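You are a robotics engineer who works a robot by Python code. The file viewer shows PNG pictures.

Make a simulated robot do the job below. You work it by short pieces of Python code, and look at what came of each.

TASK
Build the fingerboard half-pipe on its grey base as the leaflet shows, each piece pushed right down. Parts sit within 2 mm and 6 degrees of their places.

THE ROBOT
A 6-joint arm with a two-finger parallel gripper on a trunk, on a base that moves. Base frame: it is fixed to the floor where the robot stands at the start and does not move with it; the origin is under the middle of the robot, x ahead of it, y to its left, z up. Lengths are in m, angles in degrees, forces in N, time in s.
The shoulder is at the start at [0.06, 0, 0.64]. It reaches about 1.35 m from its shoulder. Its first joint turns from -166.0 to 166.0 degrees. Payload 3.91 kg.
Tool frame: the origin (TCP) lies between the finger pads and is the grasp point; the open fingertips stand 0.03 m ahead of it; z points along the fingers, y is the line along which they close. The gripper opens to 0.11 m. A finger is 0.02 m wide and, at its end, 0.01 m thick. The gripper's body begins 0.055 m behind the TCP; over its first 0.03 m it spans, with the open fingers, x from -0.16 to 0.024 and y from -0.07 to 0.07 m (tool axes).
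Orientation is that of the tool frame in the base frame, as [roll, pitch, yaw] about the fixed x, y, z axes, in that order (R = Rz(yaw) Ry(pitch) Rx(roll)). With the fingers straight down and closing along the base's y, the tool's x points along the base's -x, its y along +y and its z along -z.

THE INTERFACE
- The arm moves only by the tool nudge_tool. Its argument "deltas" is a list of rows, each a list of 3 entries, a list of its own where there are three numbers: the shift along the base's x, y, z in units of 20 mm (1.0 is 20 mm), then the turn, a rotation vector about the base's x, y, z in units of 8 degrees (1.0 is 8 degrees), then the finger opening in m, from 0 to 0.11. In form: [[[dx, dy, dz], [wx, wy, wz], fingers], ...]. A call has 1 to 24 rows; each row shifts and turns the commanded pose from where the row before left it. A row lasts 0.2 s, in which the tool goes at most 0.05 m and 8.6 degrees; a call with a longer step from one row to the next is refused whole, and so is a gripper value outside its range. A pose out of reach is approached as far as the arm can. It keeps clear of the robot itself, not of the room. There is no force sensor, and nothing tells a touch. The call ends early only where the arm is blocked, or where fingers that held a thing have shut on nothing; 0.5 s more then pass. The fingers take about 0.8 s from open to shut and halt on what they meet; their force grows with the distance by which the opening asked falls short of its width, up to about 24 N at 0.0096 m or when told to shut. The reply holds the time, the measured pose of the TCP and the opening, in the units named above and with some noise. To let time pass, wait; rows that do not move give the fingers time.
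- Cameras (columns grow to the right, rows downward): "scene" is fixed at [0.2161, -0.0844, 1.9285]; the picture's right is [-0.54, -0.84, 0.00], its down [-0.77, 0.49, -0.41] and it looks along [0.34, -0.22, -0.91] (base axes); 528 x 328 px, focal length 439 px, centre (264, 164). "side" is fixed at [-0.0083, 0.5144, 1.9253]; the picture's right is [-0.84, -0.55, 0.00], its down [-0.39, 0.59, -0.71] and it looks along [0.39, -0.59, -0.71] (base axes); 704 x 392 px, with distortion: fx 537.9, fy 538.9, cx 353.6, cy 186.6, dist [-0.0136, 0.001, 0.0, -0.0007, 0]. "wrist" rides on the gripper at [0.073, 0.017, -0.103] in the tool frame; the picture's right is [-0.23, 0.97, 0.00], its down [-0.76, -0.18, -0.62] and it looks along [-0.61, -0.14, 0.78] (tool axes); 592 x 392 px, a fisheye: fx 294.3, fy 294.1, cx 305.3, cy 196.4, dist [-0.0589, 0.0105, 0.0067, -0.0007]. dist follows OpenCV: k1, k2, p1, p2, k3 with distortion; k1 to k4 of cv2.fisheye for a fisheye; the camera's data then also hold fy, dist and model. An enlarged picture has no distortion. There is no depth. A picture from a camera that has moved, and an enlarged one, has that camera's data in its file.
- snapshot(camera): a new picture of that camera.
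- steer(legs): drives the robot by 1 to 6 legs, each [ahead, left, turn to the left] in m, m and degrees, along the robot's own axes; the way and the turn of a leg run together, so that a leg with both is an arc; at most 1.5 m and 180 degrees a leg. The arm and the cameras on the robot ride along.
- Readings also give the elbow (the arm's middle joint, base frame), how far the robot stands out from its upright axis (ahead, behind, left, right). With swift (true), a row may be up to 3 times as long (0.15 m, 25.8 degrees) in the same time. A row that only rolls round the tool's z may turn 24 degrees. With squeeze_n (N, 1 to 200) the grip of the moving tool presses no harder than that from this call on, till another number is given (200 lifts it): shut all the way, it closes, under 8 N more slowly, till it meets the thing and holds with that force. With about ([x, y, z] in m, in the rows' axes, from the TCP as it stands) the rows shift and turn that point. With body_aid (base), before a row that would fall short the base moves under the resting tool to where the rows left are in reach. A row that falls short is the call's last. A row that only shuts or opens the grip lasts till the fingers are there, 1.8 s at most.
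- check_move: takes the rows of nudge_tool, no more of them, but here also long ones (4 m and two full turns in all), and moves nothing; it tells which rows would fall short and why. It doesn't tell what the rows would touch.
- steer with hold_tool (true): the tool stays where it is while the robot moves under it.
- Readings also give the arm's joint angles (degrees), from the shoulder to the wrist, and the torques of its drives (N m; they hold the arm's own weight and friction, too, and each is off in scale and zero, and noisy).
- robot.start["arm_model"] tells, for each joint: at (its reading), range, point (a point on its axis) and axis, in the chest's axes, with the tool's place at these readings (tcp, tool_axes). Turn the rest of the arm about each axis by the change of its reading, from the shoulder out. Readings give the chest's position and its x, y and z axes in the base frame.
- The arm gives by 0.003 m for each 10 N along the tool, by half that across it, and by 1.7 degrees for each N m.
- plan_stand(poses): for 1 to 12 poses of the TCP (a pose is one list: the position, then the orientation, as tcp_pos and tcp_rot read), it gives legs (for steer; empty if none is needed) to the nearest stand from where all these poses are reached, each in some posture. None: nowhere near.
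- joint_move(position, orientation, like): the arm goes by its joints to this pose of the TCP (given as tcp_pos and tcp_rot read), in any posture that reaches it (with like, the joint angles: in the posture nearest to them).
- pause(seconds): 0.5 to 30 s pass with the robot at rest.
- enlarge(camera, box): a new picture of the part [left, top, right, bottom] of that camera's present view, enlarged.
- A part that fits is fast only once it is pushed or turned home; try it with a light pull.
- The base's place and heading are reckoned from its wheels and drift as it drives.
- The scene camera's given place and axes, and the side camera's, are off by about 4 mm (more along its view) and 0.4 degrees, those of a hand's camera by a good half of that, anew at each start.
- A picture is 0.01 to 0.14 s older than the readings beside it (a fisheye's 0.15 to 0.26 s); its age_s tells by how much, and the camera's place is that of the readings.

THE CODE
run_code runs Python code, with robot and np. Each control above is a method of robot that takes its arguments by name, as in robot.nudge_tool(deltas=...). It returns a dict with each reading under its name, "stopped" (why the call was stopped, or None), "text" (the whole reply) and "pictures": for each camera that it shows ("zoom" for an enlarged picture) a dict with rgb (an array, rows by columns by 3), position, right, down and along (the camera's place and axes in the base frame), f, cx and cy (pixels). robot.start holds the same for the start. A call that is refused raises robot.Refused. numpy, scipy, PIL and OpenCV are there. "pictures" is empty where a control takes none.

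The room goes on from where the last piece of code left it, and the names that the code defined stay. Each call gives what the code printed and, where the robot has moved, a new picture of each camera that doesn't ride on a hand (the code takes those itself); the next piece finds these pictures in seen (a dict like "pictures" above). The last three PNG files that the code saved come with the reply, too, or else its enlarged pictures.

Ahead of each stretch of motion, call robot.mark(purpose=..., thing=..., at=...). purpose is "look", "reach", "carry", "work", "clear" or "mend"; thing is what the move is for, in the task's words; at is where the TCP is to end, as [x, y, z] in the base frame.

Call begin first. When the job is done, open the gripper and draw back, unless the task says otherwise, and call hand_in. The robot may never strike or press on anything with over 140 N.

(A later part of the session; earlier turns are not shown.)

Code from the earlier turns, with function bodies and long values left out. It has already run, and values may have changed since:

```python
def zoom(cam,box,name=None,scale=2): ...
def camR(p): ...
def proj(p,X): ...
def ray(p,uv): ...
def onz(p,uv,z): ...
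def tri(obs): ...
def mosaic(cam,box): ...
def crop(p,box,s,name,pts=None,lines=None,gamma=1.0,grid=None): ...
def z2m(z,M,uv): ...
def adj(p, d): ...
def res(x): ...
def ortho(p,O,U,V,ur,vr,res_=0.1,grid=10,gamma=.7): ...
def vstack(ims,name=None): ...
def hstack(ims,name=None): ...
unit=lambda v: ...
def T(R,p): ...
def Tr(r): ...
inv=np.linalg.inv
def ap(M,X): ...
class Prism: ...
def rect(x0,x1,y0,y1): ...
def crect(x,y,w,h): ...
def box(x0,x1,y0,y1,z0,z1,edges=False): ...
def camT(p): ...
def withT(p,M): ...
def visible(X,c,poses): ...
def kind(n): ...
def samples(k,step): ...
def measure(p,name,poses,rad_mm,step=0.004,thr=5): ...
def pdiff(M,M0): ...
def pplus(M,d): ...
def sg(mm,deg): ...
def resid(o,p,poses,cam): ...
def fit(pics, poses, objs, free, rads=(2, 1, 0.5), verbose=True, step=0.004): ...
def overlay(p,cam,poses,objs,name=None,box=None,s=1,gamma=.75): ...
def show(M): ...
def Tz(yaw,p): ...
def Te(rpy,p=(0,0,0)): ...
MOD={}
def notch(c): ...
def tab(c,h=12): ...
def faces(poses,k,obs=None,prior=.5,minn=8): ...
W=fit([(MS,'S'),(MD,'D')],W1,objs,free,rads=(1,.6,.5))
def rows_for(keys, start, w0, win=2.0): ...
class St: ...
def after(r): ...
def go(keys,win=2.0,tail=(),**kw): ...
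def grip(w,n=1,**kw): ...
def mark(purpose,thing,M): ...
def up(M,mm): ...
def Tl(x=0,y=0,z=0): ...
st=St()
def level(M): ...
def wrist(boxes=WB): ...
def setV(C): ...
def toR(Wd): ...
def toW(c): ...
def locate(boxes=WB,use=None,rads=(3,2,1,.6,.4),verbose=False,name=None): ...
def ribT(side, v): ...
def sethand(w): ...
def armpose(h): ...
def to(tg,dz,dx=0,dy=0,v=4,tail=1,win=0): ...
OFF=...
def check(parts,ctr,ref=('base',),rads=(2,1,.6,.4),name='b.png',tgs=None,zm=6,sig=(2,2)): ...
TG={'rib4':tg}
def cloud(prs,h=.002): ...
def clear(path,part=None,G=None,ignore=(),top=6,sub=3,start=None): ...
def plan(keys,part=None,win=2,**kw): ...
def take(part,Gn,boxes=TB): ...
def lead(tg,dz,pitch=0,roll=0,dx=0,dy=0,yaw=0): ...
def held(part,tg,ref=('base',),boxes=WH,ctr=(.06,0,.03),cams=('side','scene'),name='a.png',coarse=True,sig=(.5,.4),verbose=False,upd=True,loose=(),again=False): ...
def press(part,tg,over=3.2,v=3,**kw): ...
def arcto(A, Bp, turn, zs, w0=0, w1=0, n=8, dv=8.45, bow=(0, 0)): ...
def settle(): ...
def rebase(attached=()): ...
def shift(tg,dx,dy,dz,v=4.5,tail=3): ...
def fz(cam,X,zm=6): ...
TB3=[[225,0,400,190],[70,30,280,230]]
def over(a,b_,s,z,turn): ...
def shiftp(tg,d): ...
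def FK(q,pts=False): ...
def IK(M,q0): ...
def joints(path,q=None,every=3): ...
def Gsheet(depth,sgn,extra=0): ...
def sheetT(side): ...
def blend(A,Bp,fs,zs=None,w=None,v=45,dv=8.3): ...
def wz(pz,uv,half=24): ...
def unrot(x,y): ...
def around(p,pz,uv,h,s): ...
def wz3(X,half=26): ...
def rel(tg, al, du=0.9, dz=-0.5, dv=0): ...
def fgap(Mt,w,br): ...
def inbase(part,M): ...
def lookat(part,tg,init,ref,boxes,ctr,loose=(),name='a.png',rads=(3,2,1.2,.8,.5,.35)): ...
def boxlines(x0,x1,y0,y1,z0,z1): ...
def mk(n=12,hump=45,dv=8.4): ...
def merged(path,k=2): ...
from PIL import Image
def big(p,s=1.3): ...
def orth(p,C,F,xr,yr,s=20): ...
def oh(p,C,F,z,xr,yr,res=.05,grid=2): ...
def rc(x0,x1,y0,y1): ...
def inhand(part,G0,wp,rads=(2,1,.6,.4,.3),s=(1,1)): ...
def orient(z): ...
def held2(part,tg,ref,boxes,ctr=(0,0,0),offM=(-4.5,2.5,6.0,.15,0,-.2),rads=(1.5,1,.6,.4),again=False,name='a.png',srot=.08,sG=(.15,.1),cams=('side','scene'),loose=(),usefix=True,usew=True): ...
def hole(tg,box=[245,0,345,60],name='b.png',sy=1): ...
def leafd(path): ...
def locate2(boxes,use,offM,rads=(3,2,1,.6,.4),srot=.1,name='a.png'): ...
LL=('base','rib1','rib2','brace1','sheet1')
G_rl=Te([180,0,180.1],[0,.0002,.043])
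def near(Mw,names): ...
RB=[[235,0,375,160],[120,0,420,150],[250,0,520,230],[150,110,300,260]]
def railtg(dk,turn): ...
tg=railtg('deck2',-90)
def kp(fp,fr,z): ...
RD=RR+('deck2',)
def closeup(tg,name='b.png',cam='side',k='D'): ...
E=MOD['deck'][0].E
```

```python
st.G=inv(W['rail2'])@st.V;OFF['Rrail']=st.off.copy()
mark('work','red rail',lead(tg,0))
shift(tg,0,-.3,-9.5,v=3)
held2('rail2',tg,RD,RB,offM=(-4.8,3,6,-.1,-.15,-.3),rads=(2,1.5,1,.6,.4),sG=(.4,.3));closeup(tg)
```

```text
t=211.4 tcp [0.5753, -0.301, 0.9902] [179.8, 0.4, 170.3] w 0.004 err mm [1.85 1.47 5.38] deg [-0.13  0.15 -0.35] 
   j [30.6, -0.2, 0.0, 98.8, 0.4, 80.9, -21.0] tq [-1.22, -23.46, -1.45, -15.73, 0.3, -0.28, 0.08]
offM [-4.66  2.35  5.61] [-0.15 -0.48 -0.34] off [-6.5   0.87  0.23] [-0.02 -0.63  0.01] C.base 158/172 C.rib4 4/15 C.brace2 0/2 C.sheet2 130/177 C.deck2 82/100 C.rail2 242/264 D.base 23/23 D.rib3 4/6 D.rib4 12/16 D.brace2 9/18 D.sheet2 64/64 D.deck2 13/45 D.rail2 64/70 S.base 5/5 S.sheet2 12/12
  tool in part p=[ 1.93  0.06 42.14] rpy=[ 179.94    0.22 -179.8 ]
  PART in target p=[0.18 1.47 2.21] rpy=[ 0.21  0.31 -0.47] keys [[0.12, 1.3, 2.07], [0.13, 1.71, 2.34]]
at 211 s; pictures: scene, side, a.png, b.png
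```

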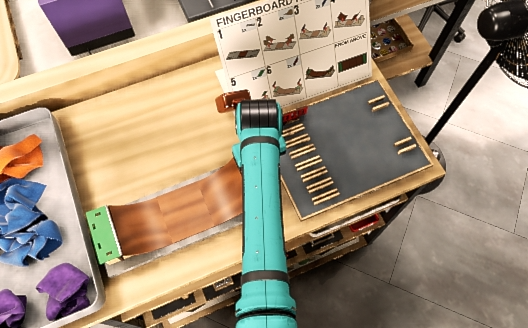

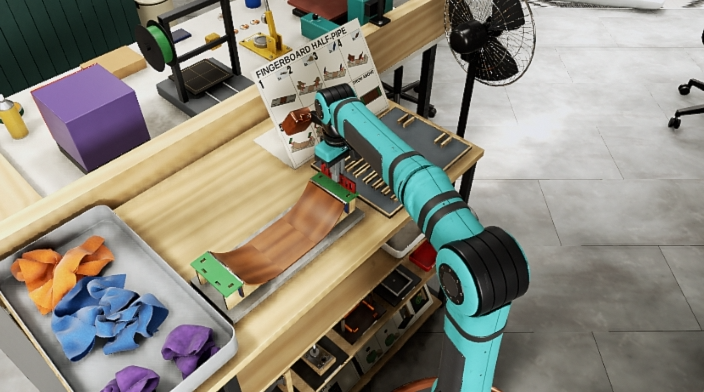

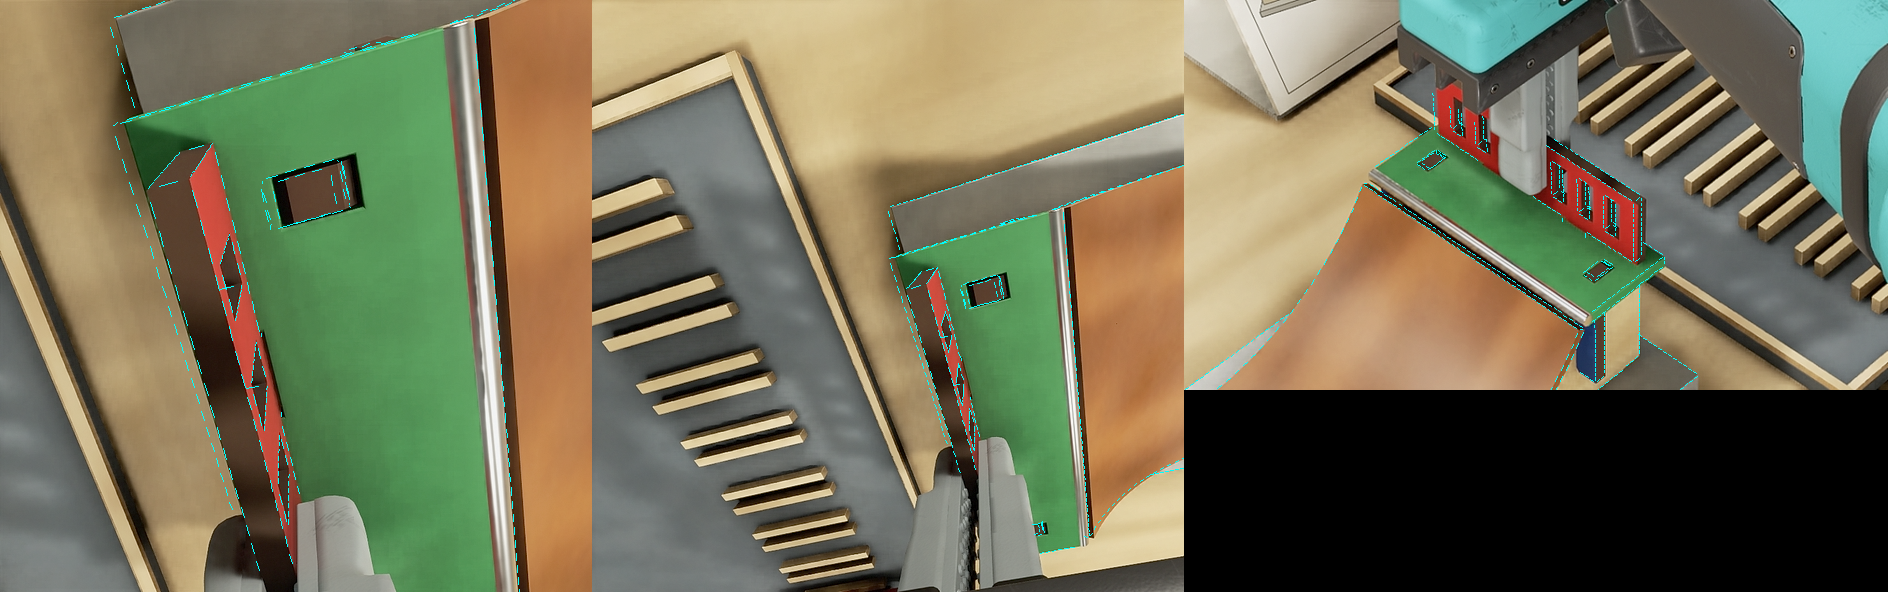

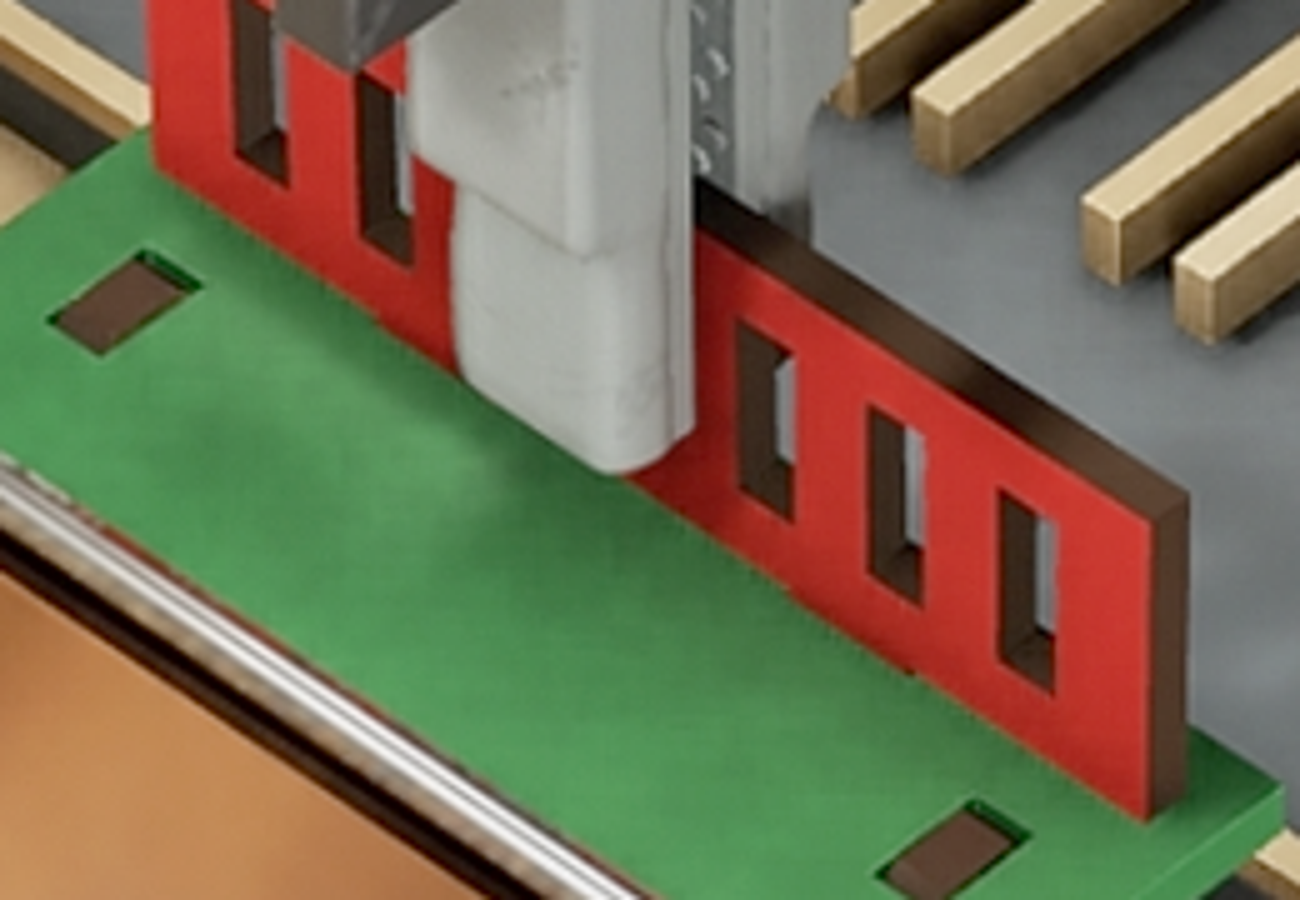

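```python
W['rail2']=tg.copy();st.off=OFF['Rrail'].copy()
A=up(st.cmd,38);mark('clear','red rail',A)
grip(.02)
offT=np.r_[np.array([-6.6,2.3,3.9])/1000,np.radians([-.1,0,-.2])]
gw=level(W['rail1'])@G_rl;hov=pplus(up(gw,32),offT)
def kp(fp,fr,z):
    d=pdiff(hov,A);M=pplus(A,np.r_[d[:3]*fp,d[3:]*fr]);M[2,3]=z;return M
keys=[(up(st.cmd,14),.02,10),(A,.02,14),(kp(.1,.06,A[2,3]+.012),.02,20,8.3),(kp(.5,.5,A[2,3]+.004),.02,30,8.3),(kp(.85,.85,.99),.02,30,8.3),(kp(1,1,hov[2,3]+.016),.02,26,8.3),(hov,.02,12)]
rows,path=rows_for(keys,st.cmd,st.w,2);clear(path,top=9);leafd(path);joints(path)
print([np.round(M[:3,3]*1000).tolist() for M,w in path])
```

```text
t=212.1 tcp [0.575, -0.302, 0.9876] [179.7, 0.2, 170.3] w 0.0199 err mm [1.55 0.47 2.78] deg [-0.    0.33 -0.35] 
   j [30.5, -0.1, 0.0, 99.0, 0.4, 80.8, -20.9] tq [-0.56, -28.07, -1.14, -18.9, 0.32, -0.32, 0.08]
rows 18 clearances: fingers-rail2 6.8@3; fingers-rail1 10.9@17; fingers-deck2 11.4@0; fingers-brace2 19.5@0
leaflet [116. 120. 126. 130. 127. 117. 107. 100.  97.  97.  96.  96.  97.  97.  83.  72.  67.  65.]
joints min [  31.   -0.    0.   79.   -0.   81. -117.] max [ 36.  18.   0.  99.   1.  86. -21.] end [  36.   18.    0.   80.   -0.   82. -117.] max step [0.6 1.7 0.  2.1 0.1 1.4 8.7]
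[[573.0, -302.0, 987.0], [573.0, -302.0, 995.0], [573.0, -302.0, 1007.0], [575.0, -305.0, 1020.0], [582.0, -314.0, 1030.0], [591.0, -327.0, 1033.0], [600.0, -341.0, 1032.0], [610.0, -354.0, 1030.0], [619.0, -368.0, 1029.0], [629.0, -381.0, 1026.0], [639.0, -395.0, 1019.0], [649.0, -410.0, 1009.0], [659.0, -425.0, 1000.0], [669.0, -439.0, 989.0], [679.0, -453.0, 976.0], [685.0, -462.0, 962.0], [686.0, -463.0, 954.0], [686.0, -463.0, 950.0]]
at 212 s; pictures: scene, side
```

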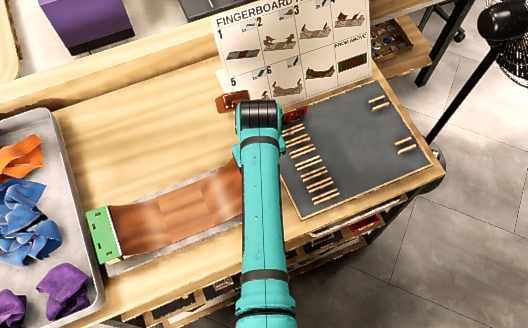

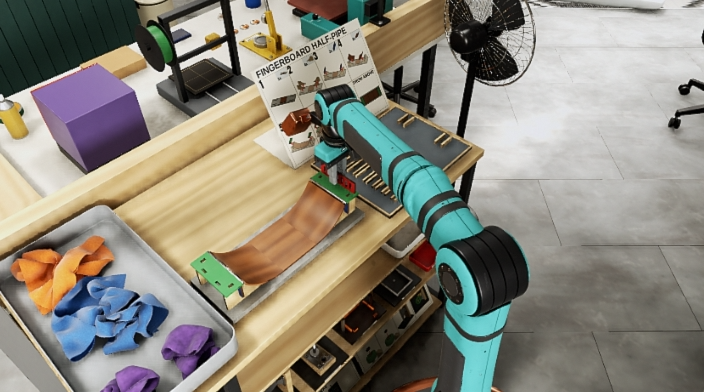

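```python
A=up(st.cmd,43)
keys=[(up(st.cmd,14),.02,10),(A,.02,14),(kp(.1,.06,A[2,3]+.010),.02,20,8.3),(kp(.5,.5,A[2,3]+.002),.02,30,8.3),(kp(.85,.85,.99),.02,30,8.3),(kp(1,1,hov[2,3]+.016),.02,26,8.3),(hov,.02,12)]
rows,path=rows_for(keys,st.cmd,st.w,2);clear(path,top=9)
st.off=offT.copy();mark('reach','red rail',toR(gw));go(keys,tail=[.02]*3)
locate2(TB3,['rail1'],(-5.8,3.8,5.8,-.05,.05,-.2),rads=(3,2,1,.6,.4),srot=.12)
print(show(inv(W['rail1'])@st.V),st.width)
big(fz('side',ap(TG['rail2'],[-.0,0,.02]),4),2).save('b.png')
```

```text
rows 19 clearances: fingers-rail2 7.2@0; fingers-rail1 10.9@18; fingers-deck2 11.3@0; fingers-brace2 19.4@0
t=216.5 tcp [0.6878, -0.4637, 0.9519] [-179.8, 0.1, -99.8] w 0.0199 err mm [ 1.52 -0.3   1.46] deg [ 0.17 -0.21 -0.32] 
   j [36.5, 17.9, 0.0, 80.0, 0.2, 81.8, -116.8] tq [-1.35, -48.47, -1.28, -18.66, 0.25, -0.1, 0.08]
hand p=[ 692.17 -467.06  944.98] rpy=[-179.77    0.14  -99.72] offM [-4.37  3.36  6.92] [-0.03  0.03 -0.08] n 161 in 157 off [-5.89  3.67  5.47] [-0.2   0.24  0.23]
p=[-1.66  0.61 73.43] rpy=[-179.83    0.29  179.67] 0.0199
at 217 s; pictures: scene, side, a.png, b.png
```

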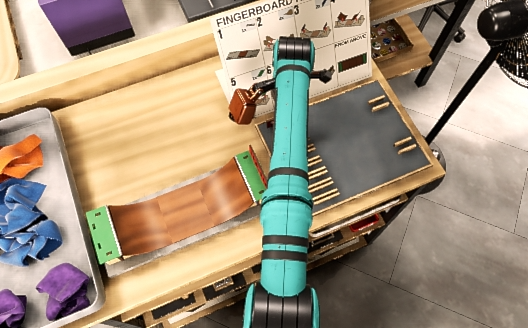

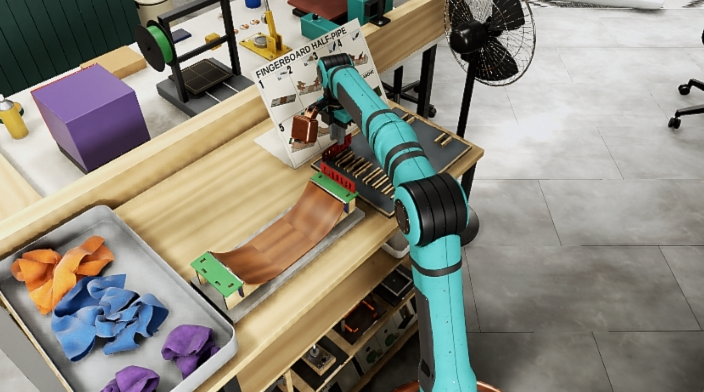

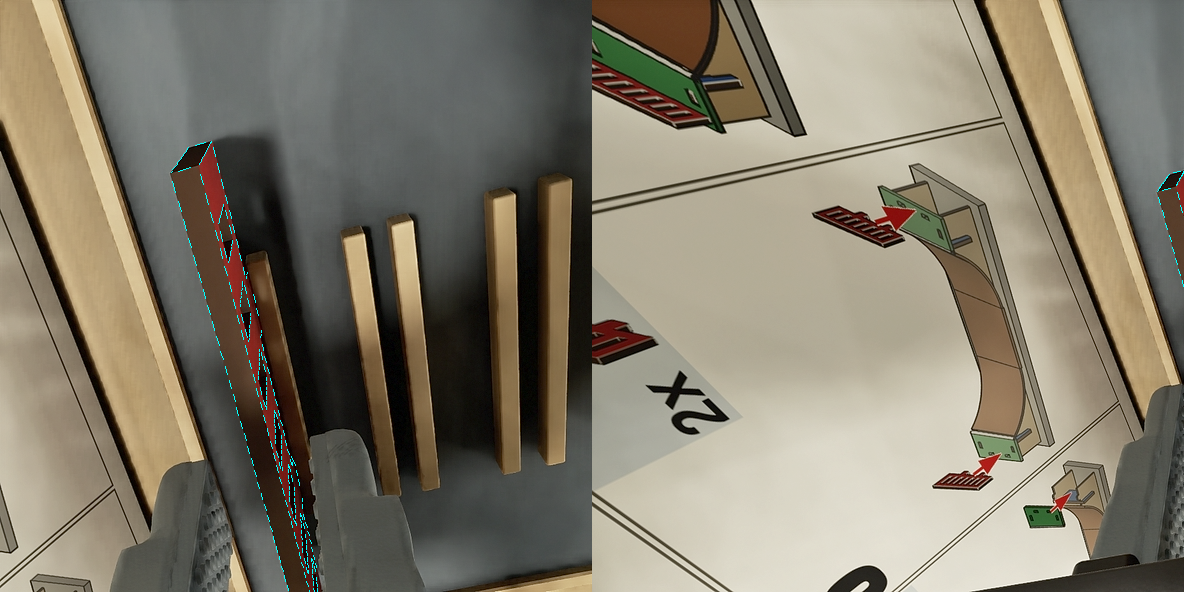

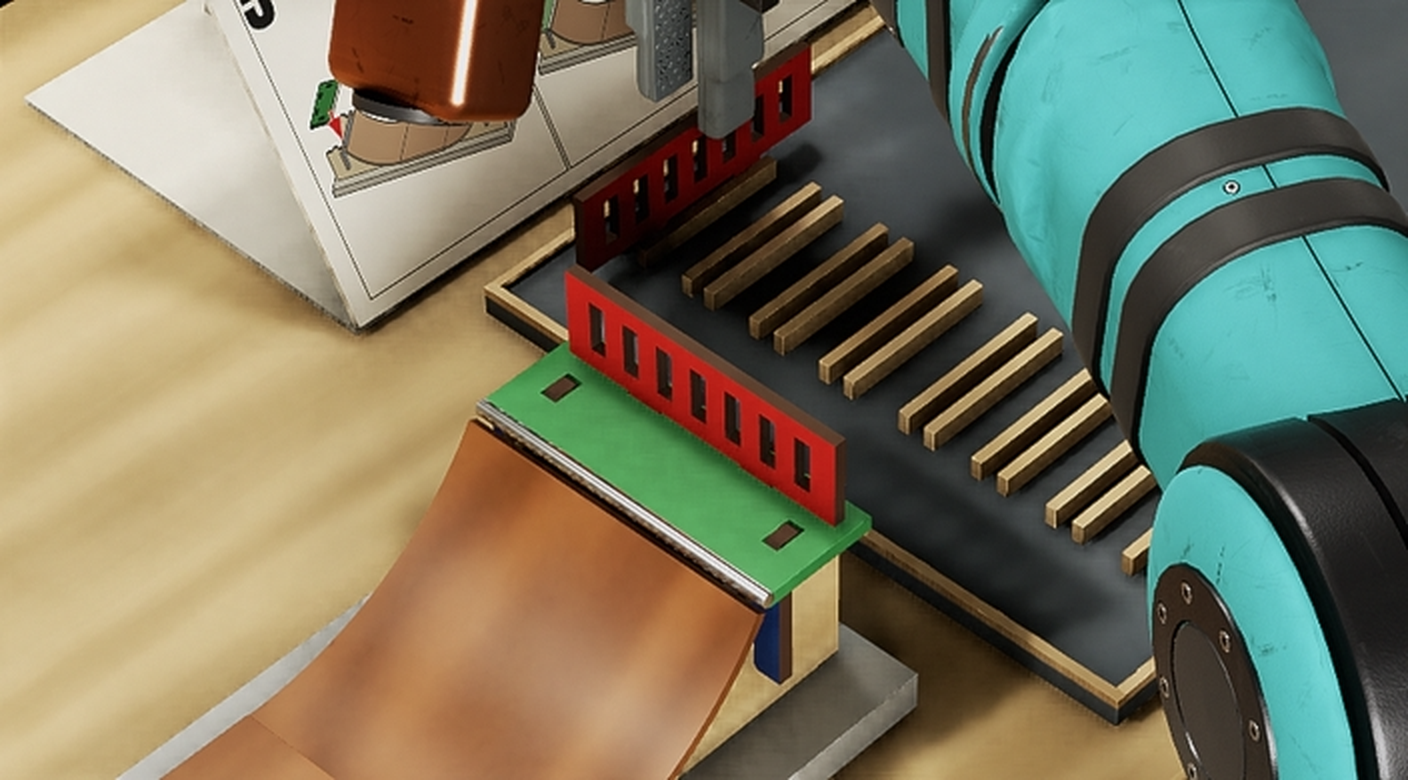

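```python
d=(G_rl[:3,3]-(inv(W['rail1'])@st.V)[:3,3])*1000;d[0]*=.5;print(d)
go([(shiftp(W['rail1'],d),st.w,12)],win=0,tail=[st.w]*3)
locate2(TB3,['rail1'],(-5,3.4,6.2,-.05,.05,-.15),rads=(3,2,1,.6,.4),srot=.12)
g=inv(W['rail1'])@st.V;print(show(g))
if abs(g[1,3]-.0002)<.001:
    take('rail1',G_rl);print(show(st.G))
```

```text
[  0.8306  -0.4051 -30.4305]
t=217.8 tcp [0.6862, -0.4625, 0.9213] [-179.8, 0.1, -99.8] w 0.0199 err mm [-0.63  0.23  1.29] deg [ 0.17 -0.21 -0.32] 
   j [36.5, 18.1, 0.0, 82.9, 0.2, 78.7, -116.8] tq [-0.59, -47.75, -1.21, -19.01, 0.36, 0.07, 0.01]
hand p=[ 691.78 -466.89  915.3 ] rpy=[-179.72    0.09  -99.74] offM [-5.58  4.39  6.  ] [ 0.02  0.08 -0.06] n 154 in 151 off [-4.95  4.16  4.71] [-0.14  0.29  0.25]
p=[-1.47  1.05 43.76] rpy=[-179.78    0.25  179.65]
t=218.4 tcp [0.6866, -0.4628, 0.921] [-179.8, 0.2, -99.8] w 0.0041 err mm [-0.23 -0.07  0.99] deg [ 0.26 -0.23 -0.32] 
   j [36.6, 18.2, 0.0, 82.8, 0.3, 78.7, -116.9] tq [0.08, -47.32, -1.43, -18.34, 0.2, 0.0, 0.06]
p=[-1.47  0.2  43.76] rpy=[ 180.     0.  -179.9]
at 218 s; pictures: scene, side, a.png
```

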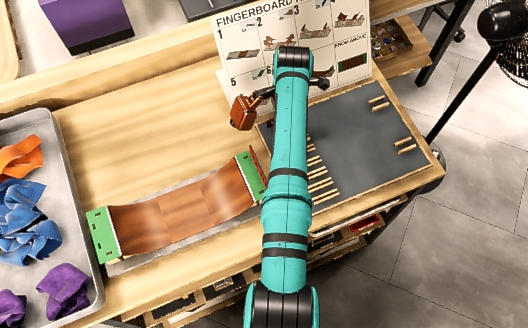

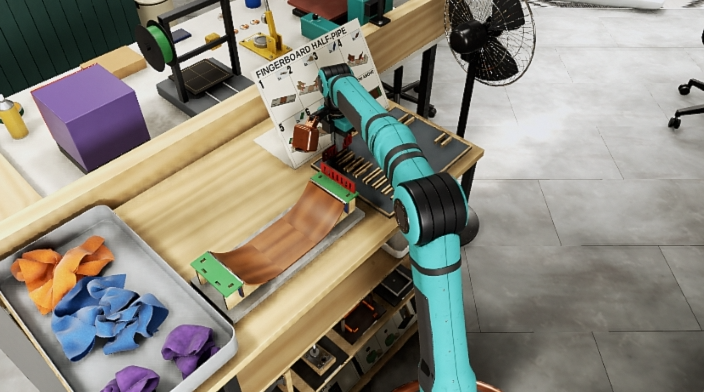

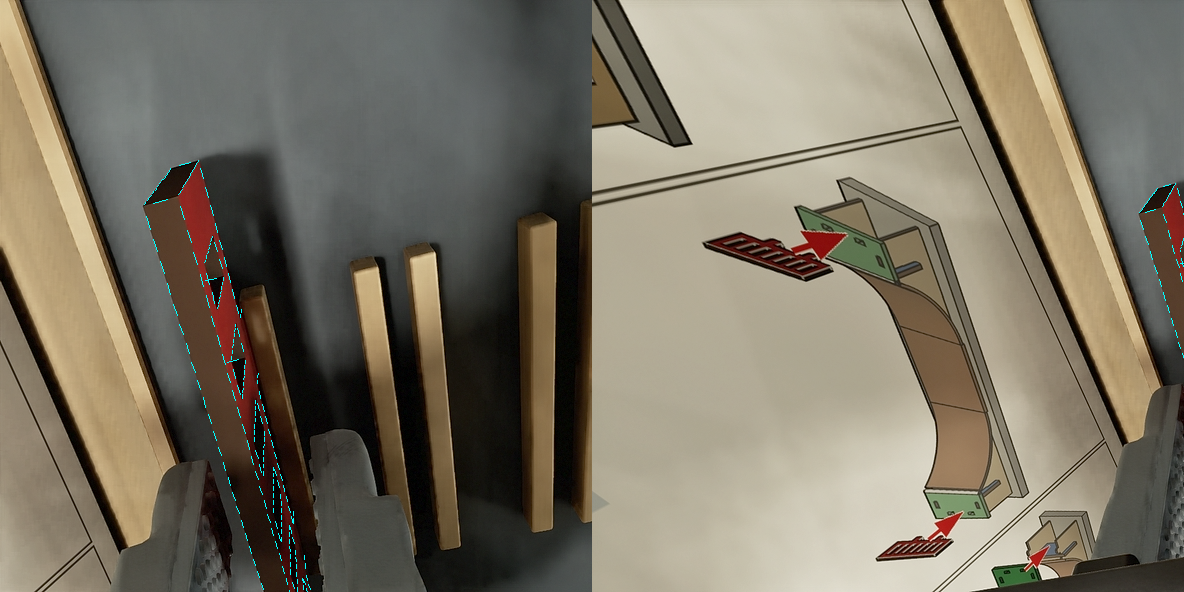

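```python
st.G=inhand('rail1',Te([180.1,.25,180.05],[-.00147,.00018,.04376]),wrist(RB[:2]),s=(.4,.12))
check(['deck1'],[ap(TG['deck1'],[0,0,0])],sig=(.5,.25),rads=(.7,.5,.4,.3),name=None)
tg=railtg('deck1',90);print(show(inv(TG['rail1'])@tg))
A=st.cmd.copy();st.off=np.r_[np.array([-3.9,1.2,4.1])/1000,np.radians([.05,-.05,-.1])];H=lead(tg,15)
def kp(fp,fr,z,dx=0):
    d=pdiff(H,A);M=pplus(A,np.r_[d[:3]*fp,d[3:]*fr]);M[2,3]=z;M[0,3]+=dx;return M
keys=[(up(A,16),0,9),(kp(.01,0,A[2,3]+.05),0,22),(kp(.08,.03,1.035),0,36,8.3),(kp(.25,.2,1.062),0,42,8.3),(kp(.5,.5,1.06),0,45,8.3),(kp(.85,.9,1.032),0,42,8.3),(kp(.99,1,H[2,3]+.012),0,28,8.3),(H,0,8)]
rows,path=rows_for(keys,st.cmd,st.w,2);clear(path,'rail1',st.G,top=9);leafd(path);joints(path)
print([np.round(M[:3,3]*1000).tolist() for M,w in path])
```

```text
in hand p=[-1.62  0.26 43.15] rpy=[-179.84    0.5   179.8 ] 168 172
  deck1 D n=133 in=129 med=0.07mm | S n=83 in=81 med=0.06mm
  base D n=86 in=72 med=0.12mm | S n=10 in=10 med=0.07mm
deck1 in its place: p=[-0.1   0.41  0.23] rpy=[-0.01 -0.45  0.07]
p=[0.39 0.14 0.1 ] rpy=[-0.    0.    0.07]
rows 23 clearances: part-tray 0.4@0; part-deck1 5.0@22; part-table 7.1@0; fingers-tray 16.7@0; part-rib1 17.3@22; part-rib2 17.4@22
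leaflet [ 53.  56.  62.  73.  87. 105. 120. 133. 145. 161. 181. 206. 232. 260. 290. 322. 340. 359. 376. 391. 400. 402. 402.]
joints min [ -10.   -1.    0.   77.   -0.   79. -117.] max [36. 18.  0. 99.  0. 90. 19.] end [-10.  -1.   0.  99.  -0.  82.  19.] max step [ 3.9  2.2  0.   2.5  0.1  2.5 11.4]
[[687.0, -463.0, 922.0], [687.0, -463.0, 929.0], [687.0, -462.0, 942.0], [686.0, -457.0, 961.0], [685.0, -446.0, 987.0], [684.0, -428.0, 1015.0], [681.0, -401.0, 1037.0], [678.0, -364.0, 1050.0], [675.0, -325.0, 1058.0], [671.0, -283.0, 1061.0], [667.0, -241.0, 1061.0], [664.0, -200.0, 1060.0], [660.0, -158.0, 1056.0], [656.0, -118.0, 1051.0], [653.0, -78.0, 1045.0], [649.0, -38.0, 1039.0], [646.0, 1.0, 1034.0], [643.0, 33.0, 1028.0], [641.0, 60.0, 1022.0], [639.0, 83.0, 1016.0], [637.0, 95.0, 1009.0], [637.0, 98.0, 1004.0], [637.0, 99.0, 1003.0]]
at 218 s; pictures: 869_zoom.png, 870_zoom.png, 871_zoom.png
```

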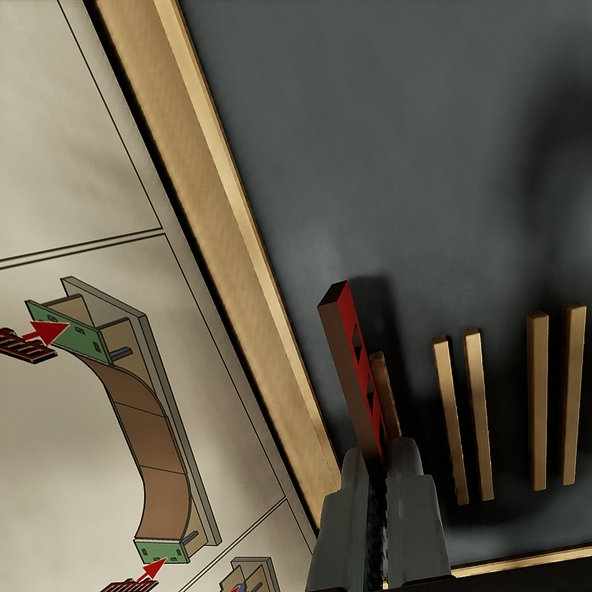

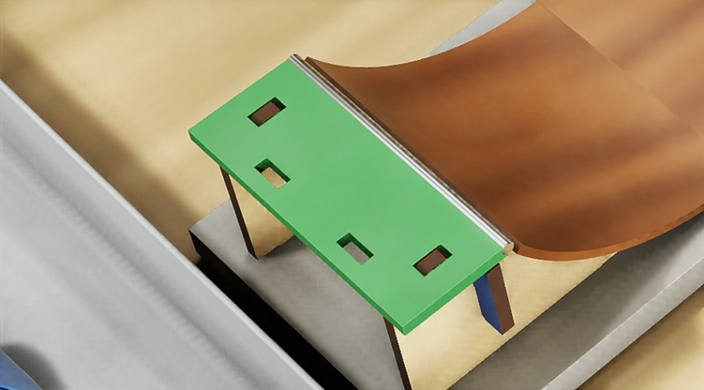

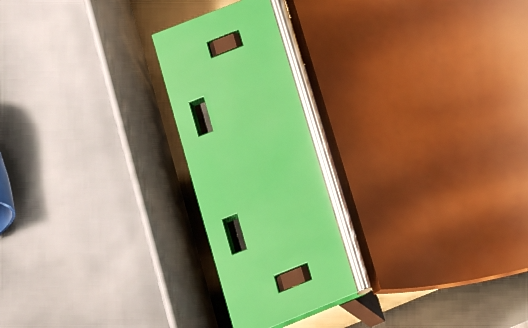

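```python
st.G=Te([180.1,.35,179.95],[-.00155,.0002,.0435]);H=lead(tg,15);keys[-1]=(H,0,8)
mark('carry','red rail',lead(tg,0));go(keys,tail=[0]*3)
LD=LL+('deck1',);LB=[[235,0,375,160],[120,0,420,150],[60,0,300,230],[150,110,300,260]]
held2('rail1',tg,LD,LB,offM=(-3.6,1.9,5.8,.1,0,-.15),rads=(2.5,1.5,1,.6,.4),sG=(.3,.2))
closeup(tg)
```

```text
t=221.6 tcp [0.6613, -0.1598, 1.0581] [-180.0, 0.3, -148.7] w 0.0041 err mm [ 1.3  -0.31  1.62] deg [ 0.2   0.04 -0.21] 
   j [15.0, 2.3, 0.0, 88.9, 0.2, 88.5, -46.3] tq [-1.59, -30.58, -0.93, -19.24, 0.49, -0.24, 0.01]
t=224.9 tcp [0.6365, 0.1001, 1.0041] [-179.8, 0.7, 170.7] w 0.0041 err mm [-0.69  1.12  1.25] deg [-0.2  -0.28 -0.09] 
   j [-10.0, -1.4, 0.0, 98.5, -0.5, 82.2, 19.5] tq [-0.82, -26.31, -1.01, -18.66, -0.08, -0.42, 0.05]
offM [-4.56  1.19  5.2 ] [ 0.07 -0.03 -0.12] off [-3.88  0.07  3.95] [ 0.27  0.24 -0.03] C.base 626/628 C.rib2 17/23 C.brace1 18/31 C.sheet1 271/299 C.deck1 85/143 C.rail1 229/233 D.base 65/75 D.rib1 31/31 D.rib2 20/22 D.brace1 27/27 D.sheet1 65/65 D.deck1 89/93 D.rail1 5/12 S.base 4/4 S.sheet1 52/52
  tool in part p=[-1.78  0.11 43.19] rpy=[-179.99    0.6  -179.86]
  PART in target p=[ 0.09  0.99 15.46] rpy=[-0.27 -0.08 -0.26] keys [[0.1, 0.83, 15.5], [0.1, 1.06, 15.43]]
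at 225 s; pictures: scene, side, a.png, b.png
```

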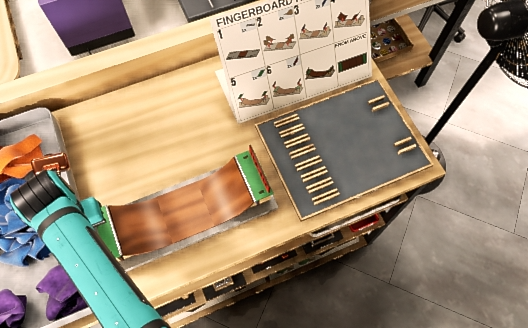

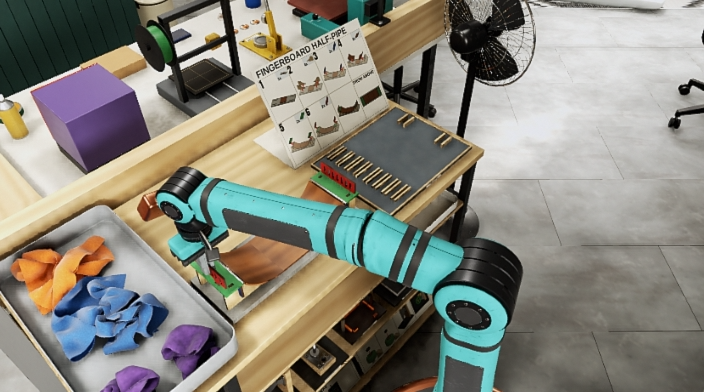

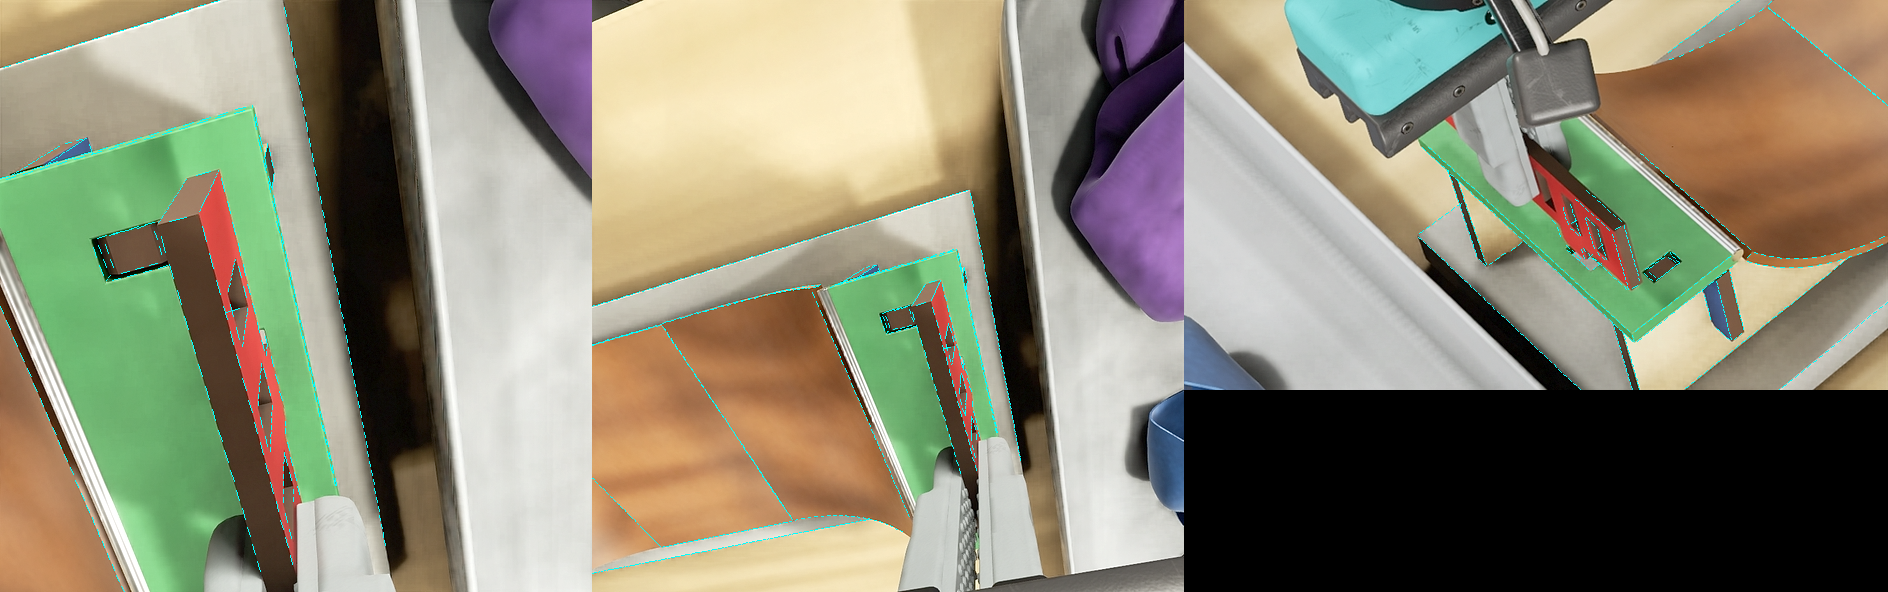

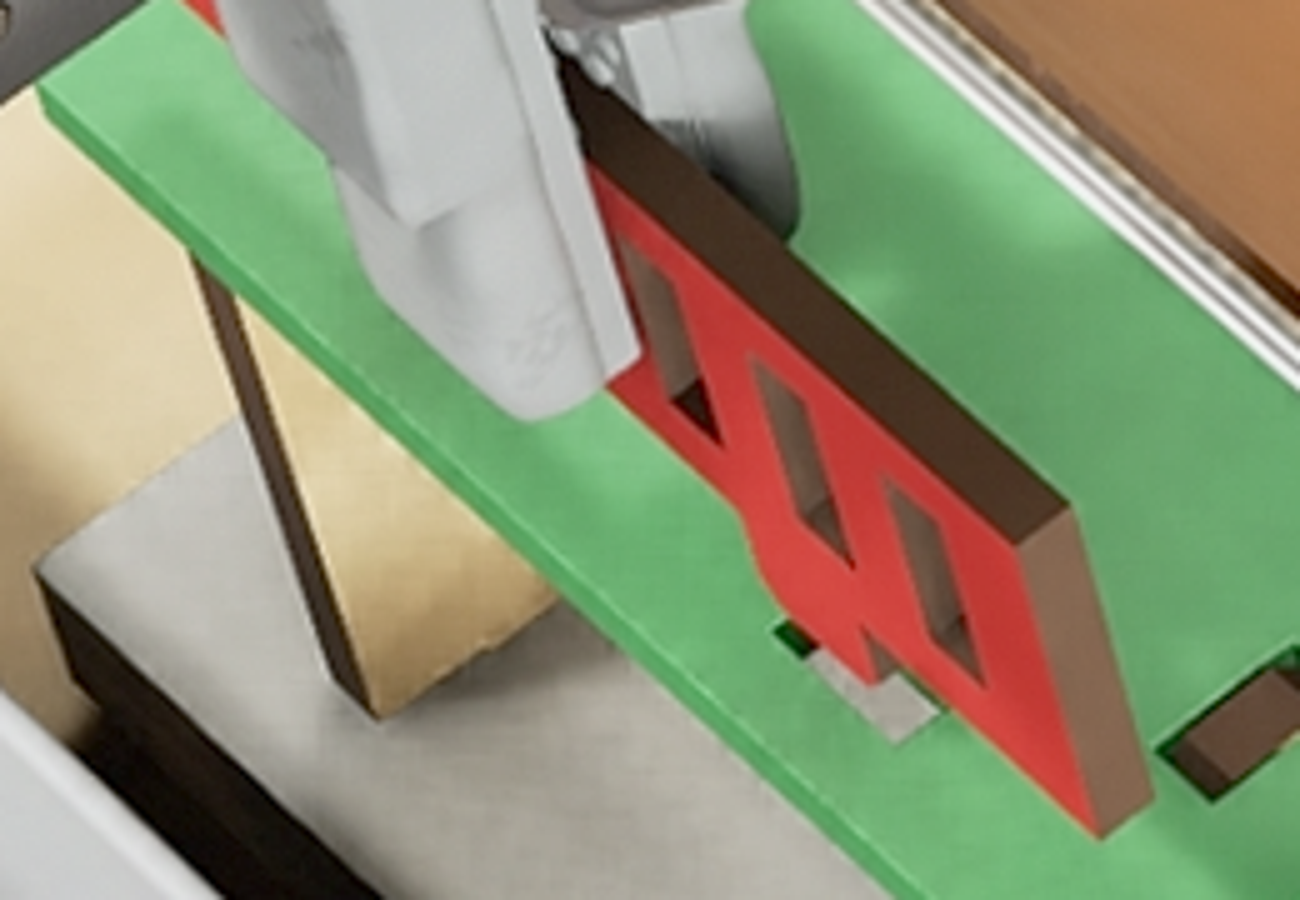

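```python
_sethand=sethand
def sethand(w):
    _sethand(w);c=Prism([rc(62,98,3,36)],(0,1,2),-132,-102,edges=False);c.cam=True
    MOD['hand']=[p for p in MOD['hand'] if not getattr(p,'cam',False)]+[c]
held2('rail1',tg,LD,LB,again=True,offM=(-4.4,1.2,5.3,.1,0,-.15),rads=(1,.6,.4,.3),sG=(.3,.2),name=None)
st.G=inv(W['rail1'])@st.V
e=(ap(inv(tg)@W['rail1'],st.key)-st.key).mean(0)*1000;print(e)
shift(tg,*(np.array([0,0,11.2])-e),v=3.5)
held2('rail1',tg,LD,LB,offM=(-4,1.5,5.6,.1,0,-.15),rads=(2,1.5,1,.6,.4),sG=(.3,.2));closeup(tg)
```

```text
Traceback (most recent call last):
  File "code26", line 4, in sethand
    _sethand(w);MOD['hand'].insert(0,box(-56,-20,-24,24,-110,-56))
    ~~~~~~~~^^^
  File "code26", line 4, in sethand
    _sethand(w);MOD['hand'].insert(0,box(-56,-20,-24,24,-110,-56))
    ~~~~~~~~^^^
  File "code26", line 4, in sethand
    _sethand(w);MOD['hand'].insert(0,box(-56,-20,-24,24,-110,-56))
    ~~~~~~~~^^^
RecursionError: maximum recursion depth exceeded
at 225 s; pictures: none, as the robot has not moved
```

```python
def bx(x0,x1,y0,y1,z0,z1):return Prism([rc(x0,x1,min(y0,y1),max(y0,y1))],(0,1,2),z0,z1,edges=False)
def sethand(w):
    h=max(w*500,2.5);L_=[bx(-56,-20,-24,24,-110,-56)]
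    for s in(1,-1):L_+=[bx(-10.5,10.5,s*h,s*(h+10.6),-3,31),bx(-11,11,s*h,s*(h+15),-56,5),bx(-15,15,s*h,s*(h+17),-60,-44)]
    c=bx(58,100,0,40,-135,-98);c.cam=True
    MOD['hand']=L_+[bx(-26,25.5,-57,57,-150,-53.5),bx(-162,-100,-40,50,-135,-62),bx(-110,0,-20,20,-150,-115),bx(-48,48,-50,50,-260,-135),c]
held2('rail1',tg,LD,LB,again=True,offM=(-4.4,1.2,5.3,.1,0,-.15),rads=(1,.6,.4,.3),sG=(.3,.2),name=None)
st.G=inv(W['rail1'])@st.V
e=(ap(inv(tg)@W['rail1'],st.key)-st.key).mean(0)*1000;print(e)
assert abs(e[0])<1 and abs(e[1]-1)<.7 and abs(e[2]-15.4)<1
shift(tg,*(np.array([0,0,11.2])-e),v=3.5)
held2('rail1',tg,LD,LB,offM=(-4,1.5,5.6,.1,0,-.15),rads=(2,1.5,1,.6,.4),sG=(.3,.2));closeup(tg)
```

```text
offM [-4.57  1.19  5.21] [ 0.07 -0.04 -0.12] off [-3.88  0.07  3.97] [ 0.28  0.24 -0.03] C.base 617/618 C.rib2 17/23 C.brace1 19/29 C.sheet1 277/305 C.deck1 89/130 C.rail1 229/231 D.base 68/78 D.rib1 31/31 D.rib2 20/22 D.brace1 27/27 D.sheet1 72/72 D.deck1 89/93 D.rail1 6/12 S.base 5/5 S.sheet1 52/52
  tool in part p=[-1.79  0.11 43.2 ] rpy=[-180.      0.6  -179.86]
  PART in target p=[ 0.09  0.99 15.44] rpy=[-0.27 -0.07 -0.26] keys [[0.1, 0.83, 15.47], [0.1, 1.05, 15.41]]
[ 0.1032  0.9429 15.4387]
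t=226.0 tcp [0.6382, 0.0983, 1.0009] [-179.7, 0.7, 170.7] w 0.0041 err mm [1.26 0.24 2.29] deg [-0.3  -0.26 -0.09] 
   j [-9.8, -1.4, 0.0, 98.9, -0.5, 81.7, 19.3] tq [-1.75, -27.04, -1.0, -18.94, 0.09, -0.37, 0.1]
offM [-2.95  2.31  6.6 ] [-0.02 -0.01 -0.11] off [-4.21  2.07  4.31] [ 0.28  0.25 -0.02] C.base 609/609 C.rib2 6/11 C.brace1 19/32 C.sheet1 278/305 C.deck1 85/151 C.rail1 236/241 D.base 70/77 D.rib1 31/31 D.rib2 20/23 D.brace1 27/27 D.sheet1 71/71 D.deck1 88/92 D.rail1 82/82 S.base 4/4 S.sheet1 53/53
  tool in part p=[-1.82  0.12 43.47] rpy=[-179.98    0.64 -179.88]
  PART in target p=[ 0.65 -1.88 10.58] rpy=[-0.27 -0.05 -0.25] keys [[0.66, -2.03, 10.6], [0.66, -1.82, 10.56]]
at 226 s; pictures: scene, side, a.png, b.png
```

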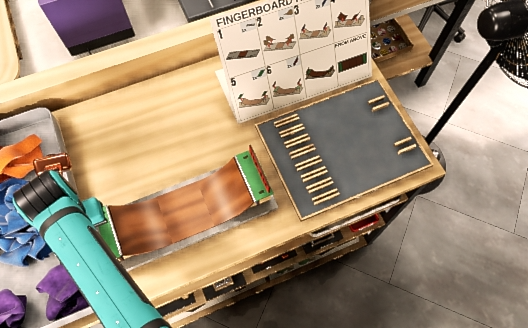

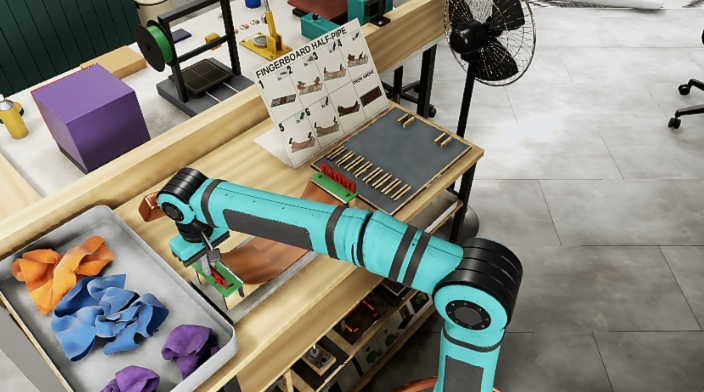

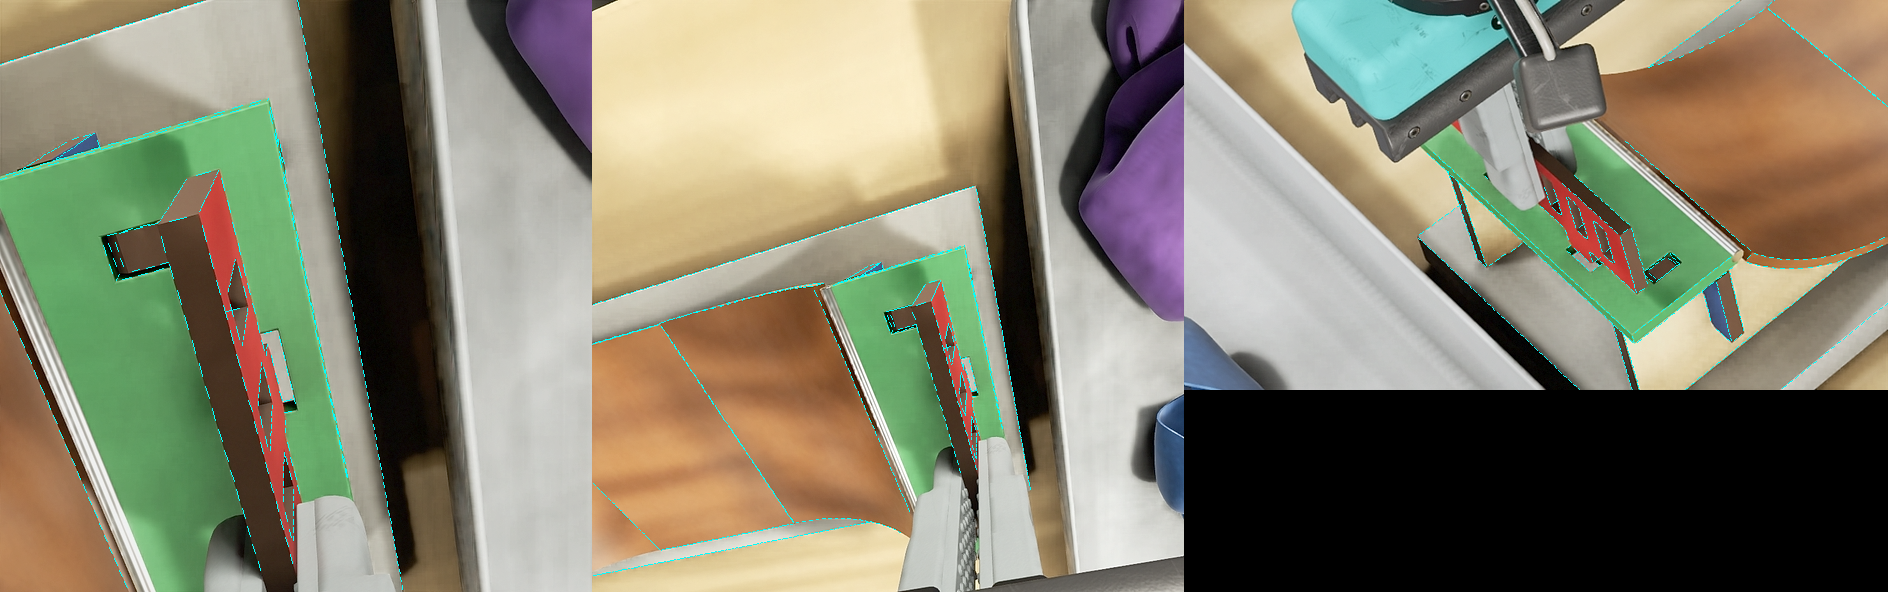

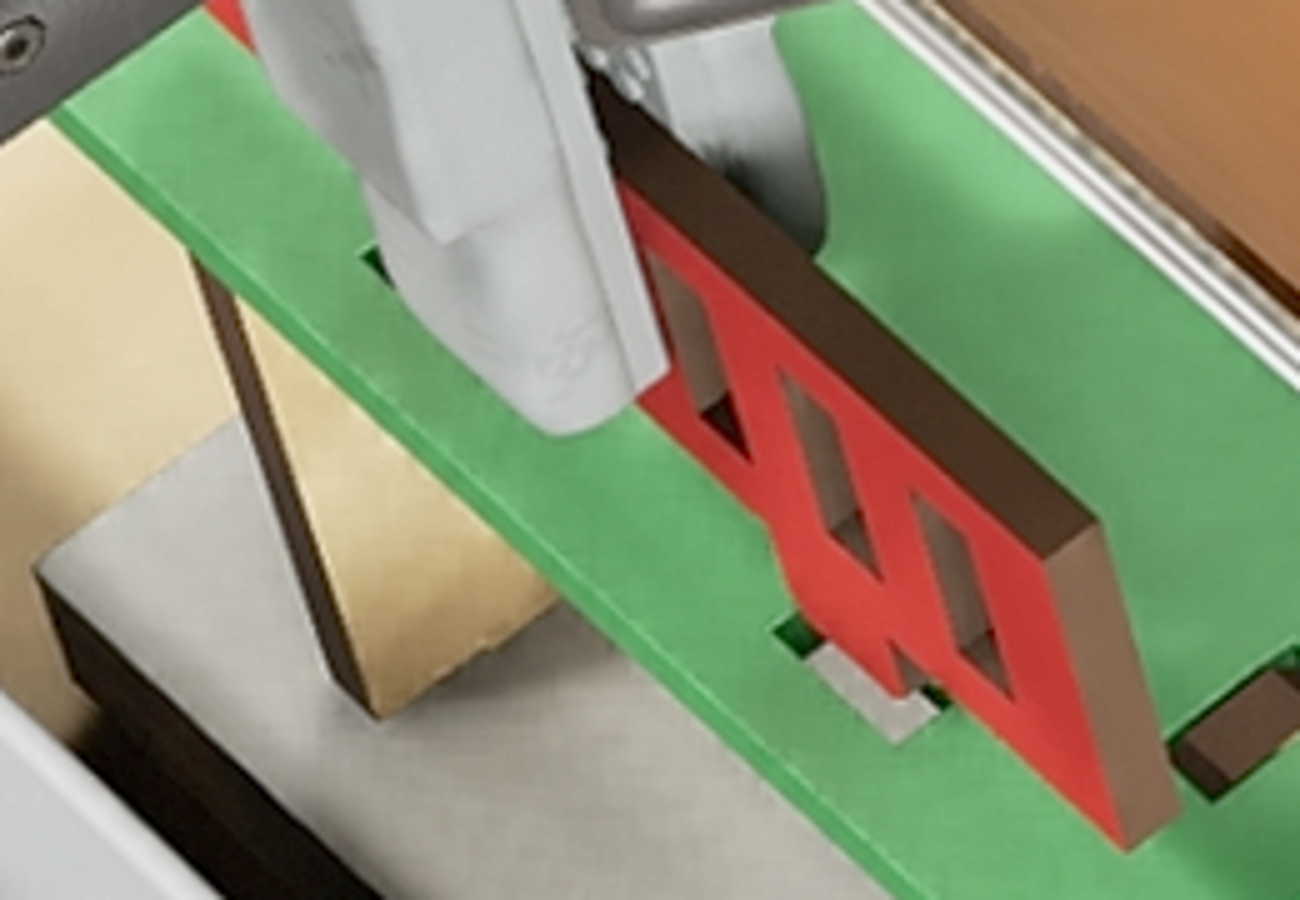

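```python
shift(tg,-.55,1.75,0,v=3.5)
held2('rail1',tg,LD,LB,offM=(-3.6,1.8,6,.05,0,-.12),rads=(2,1.5,1,.6,.4),sG=(.3,.2));closeup(tg)
held2('rail1',tg,LD,LB,again=True,offM=st.offM,rads=(.8,.5,.4,.3),sG=(.3,.2),loose=('deck1',))
print('vs deck',show(inv(st.Wt['deck1']@Tz(90,[-.016,0,.006]))@W['rail1']))
```

```text
t=226.9 tcp [0.6372, 0.1001, 0.9996] [-179.7, 0.7, 170.7] w 0.0041 err mm [0.53 0.22 0.99] deg [-0.3  -0.26 -0.09] 
   j [-10.0, -1.4, 0.0, 99.0, -0.5, 81.8, 19.5] tq [-0.8, -26.02, -1.31, -19.32, 0.24, -0.41, 0.01]
offM [-2.84  1.64  4.7 ] [-0.02 -0.01 -0.1 ] off [-3.37  1.41  3.72] [ 0.28  0.25 -0.01] C.base 616/616 C.rib2 15/23 C.brace1 21/36 C.sheet1 278/305 C.deck1 88/147 C.rail1 232/236 D.base 67/79 D.rib1 31/31 D.rib2 22/24 D.brace1 27/27 D.sheet1 69/69 D.deck1 85/91 D.rail1 78/78 S.base 4/4 S.sheet1 52/52
  tool in part p=[-1.8   0.11 43.26] rpy=[-179.99    0.67 -179.86]
  PART in target p=[-0.89  0.39 11.38] rpy=[-0.27 -0.02 -0.28] keys [[-0.88, 0.22, 11.39], [-0.88, 0.47, 11.38]]
offM [-2.81  1.6   4.66] [-0.03 -0.   -0.1 ] off [-3.34  1.38  3.68] [ 0.28  0.26 -0.01] C.base 614/615 C.rib2 14/22 C.brace1 21/32 C.sheet1 275/300 C.deck1 85/139 C.rail1 230/234 D.base 67/79 D.rib1 31/31 D.rib2 20/22 D.brace1 27/27 D.sheet1 68/68 D.deck1 86/92 D.rail1 78/78 S.base 4/4 S.rib1 1/1 S.rib2 1/1 S.sheet1 66/66
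  tool in part p=[-1.79  0.11 43.21] rpy=[-179.99    0.68 -179.86]
  PART in target p=[-0.92  0.43 11.48] rpy=[-0.27 -0.02 -0.29] keys [[-0.92, 0.25, 11.48], [-0.92, 0.5, 11.47]]
    deck1 p=[-0.24  0.34  0.52] rpy=[-0.17 -0.5   0.04]
vs deck p=[-0.91  0.18 11.2 ] rpy=[ 0.23 -0.18 -0.25]
at 227 s; pictures: scene, side, b.png, a.png
```

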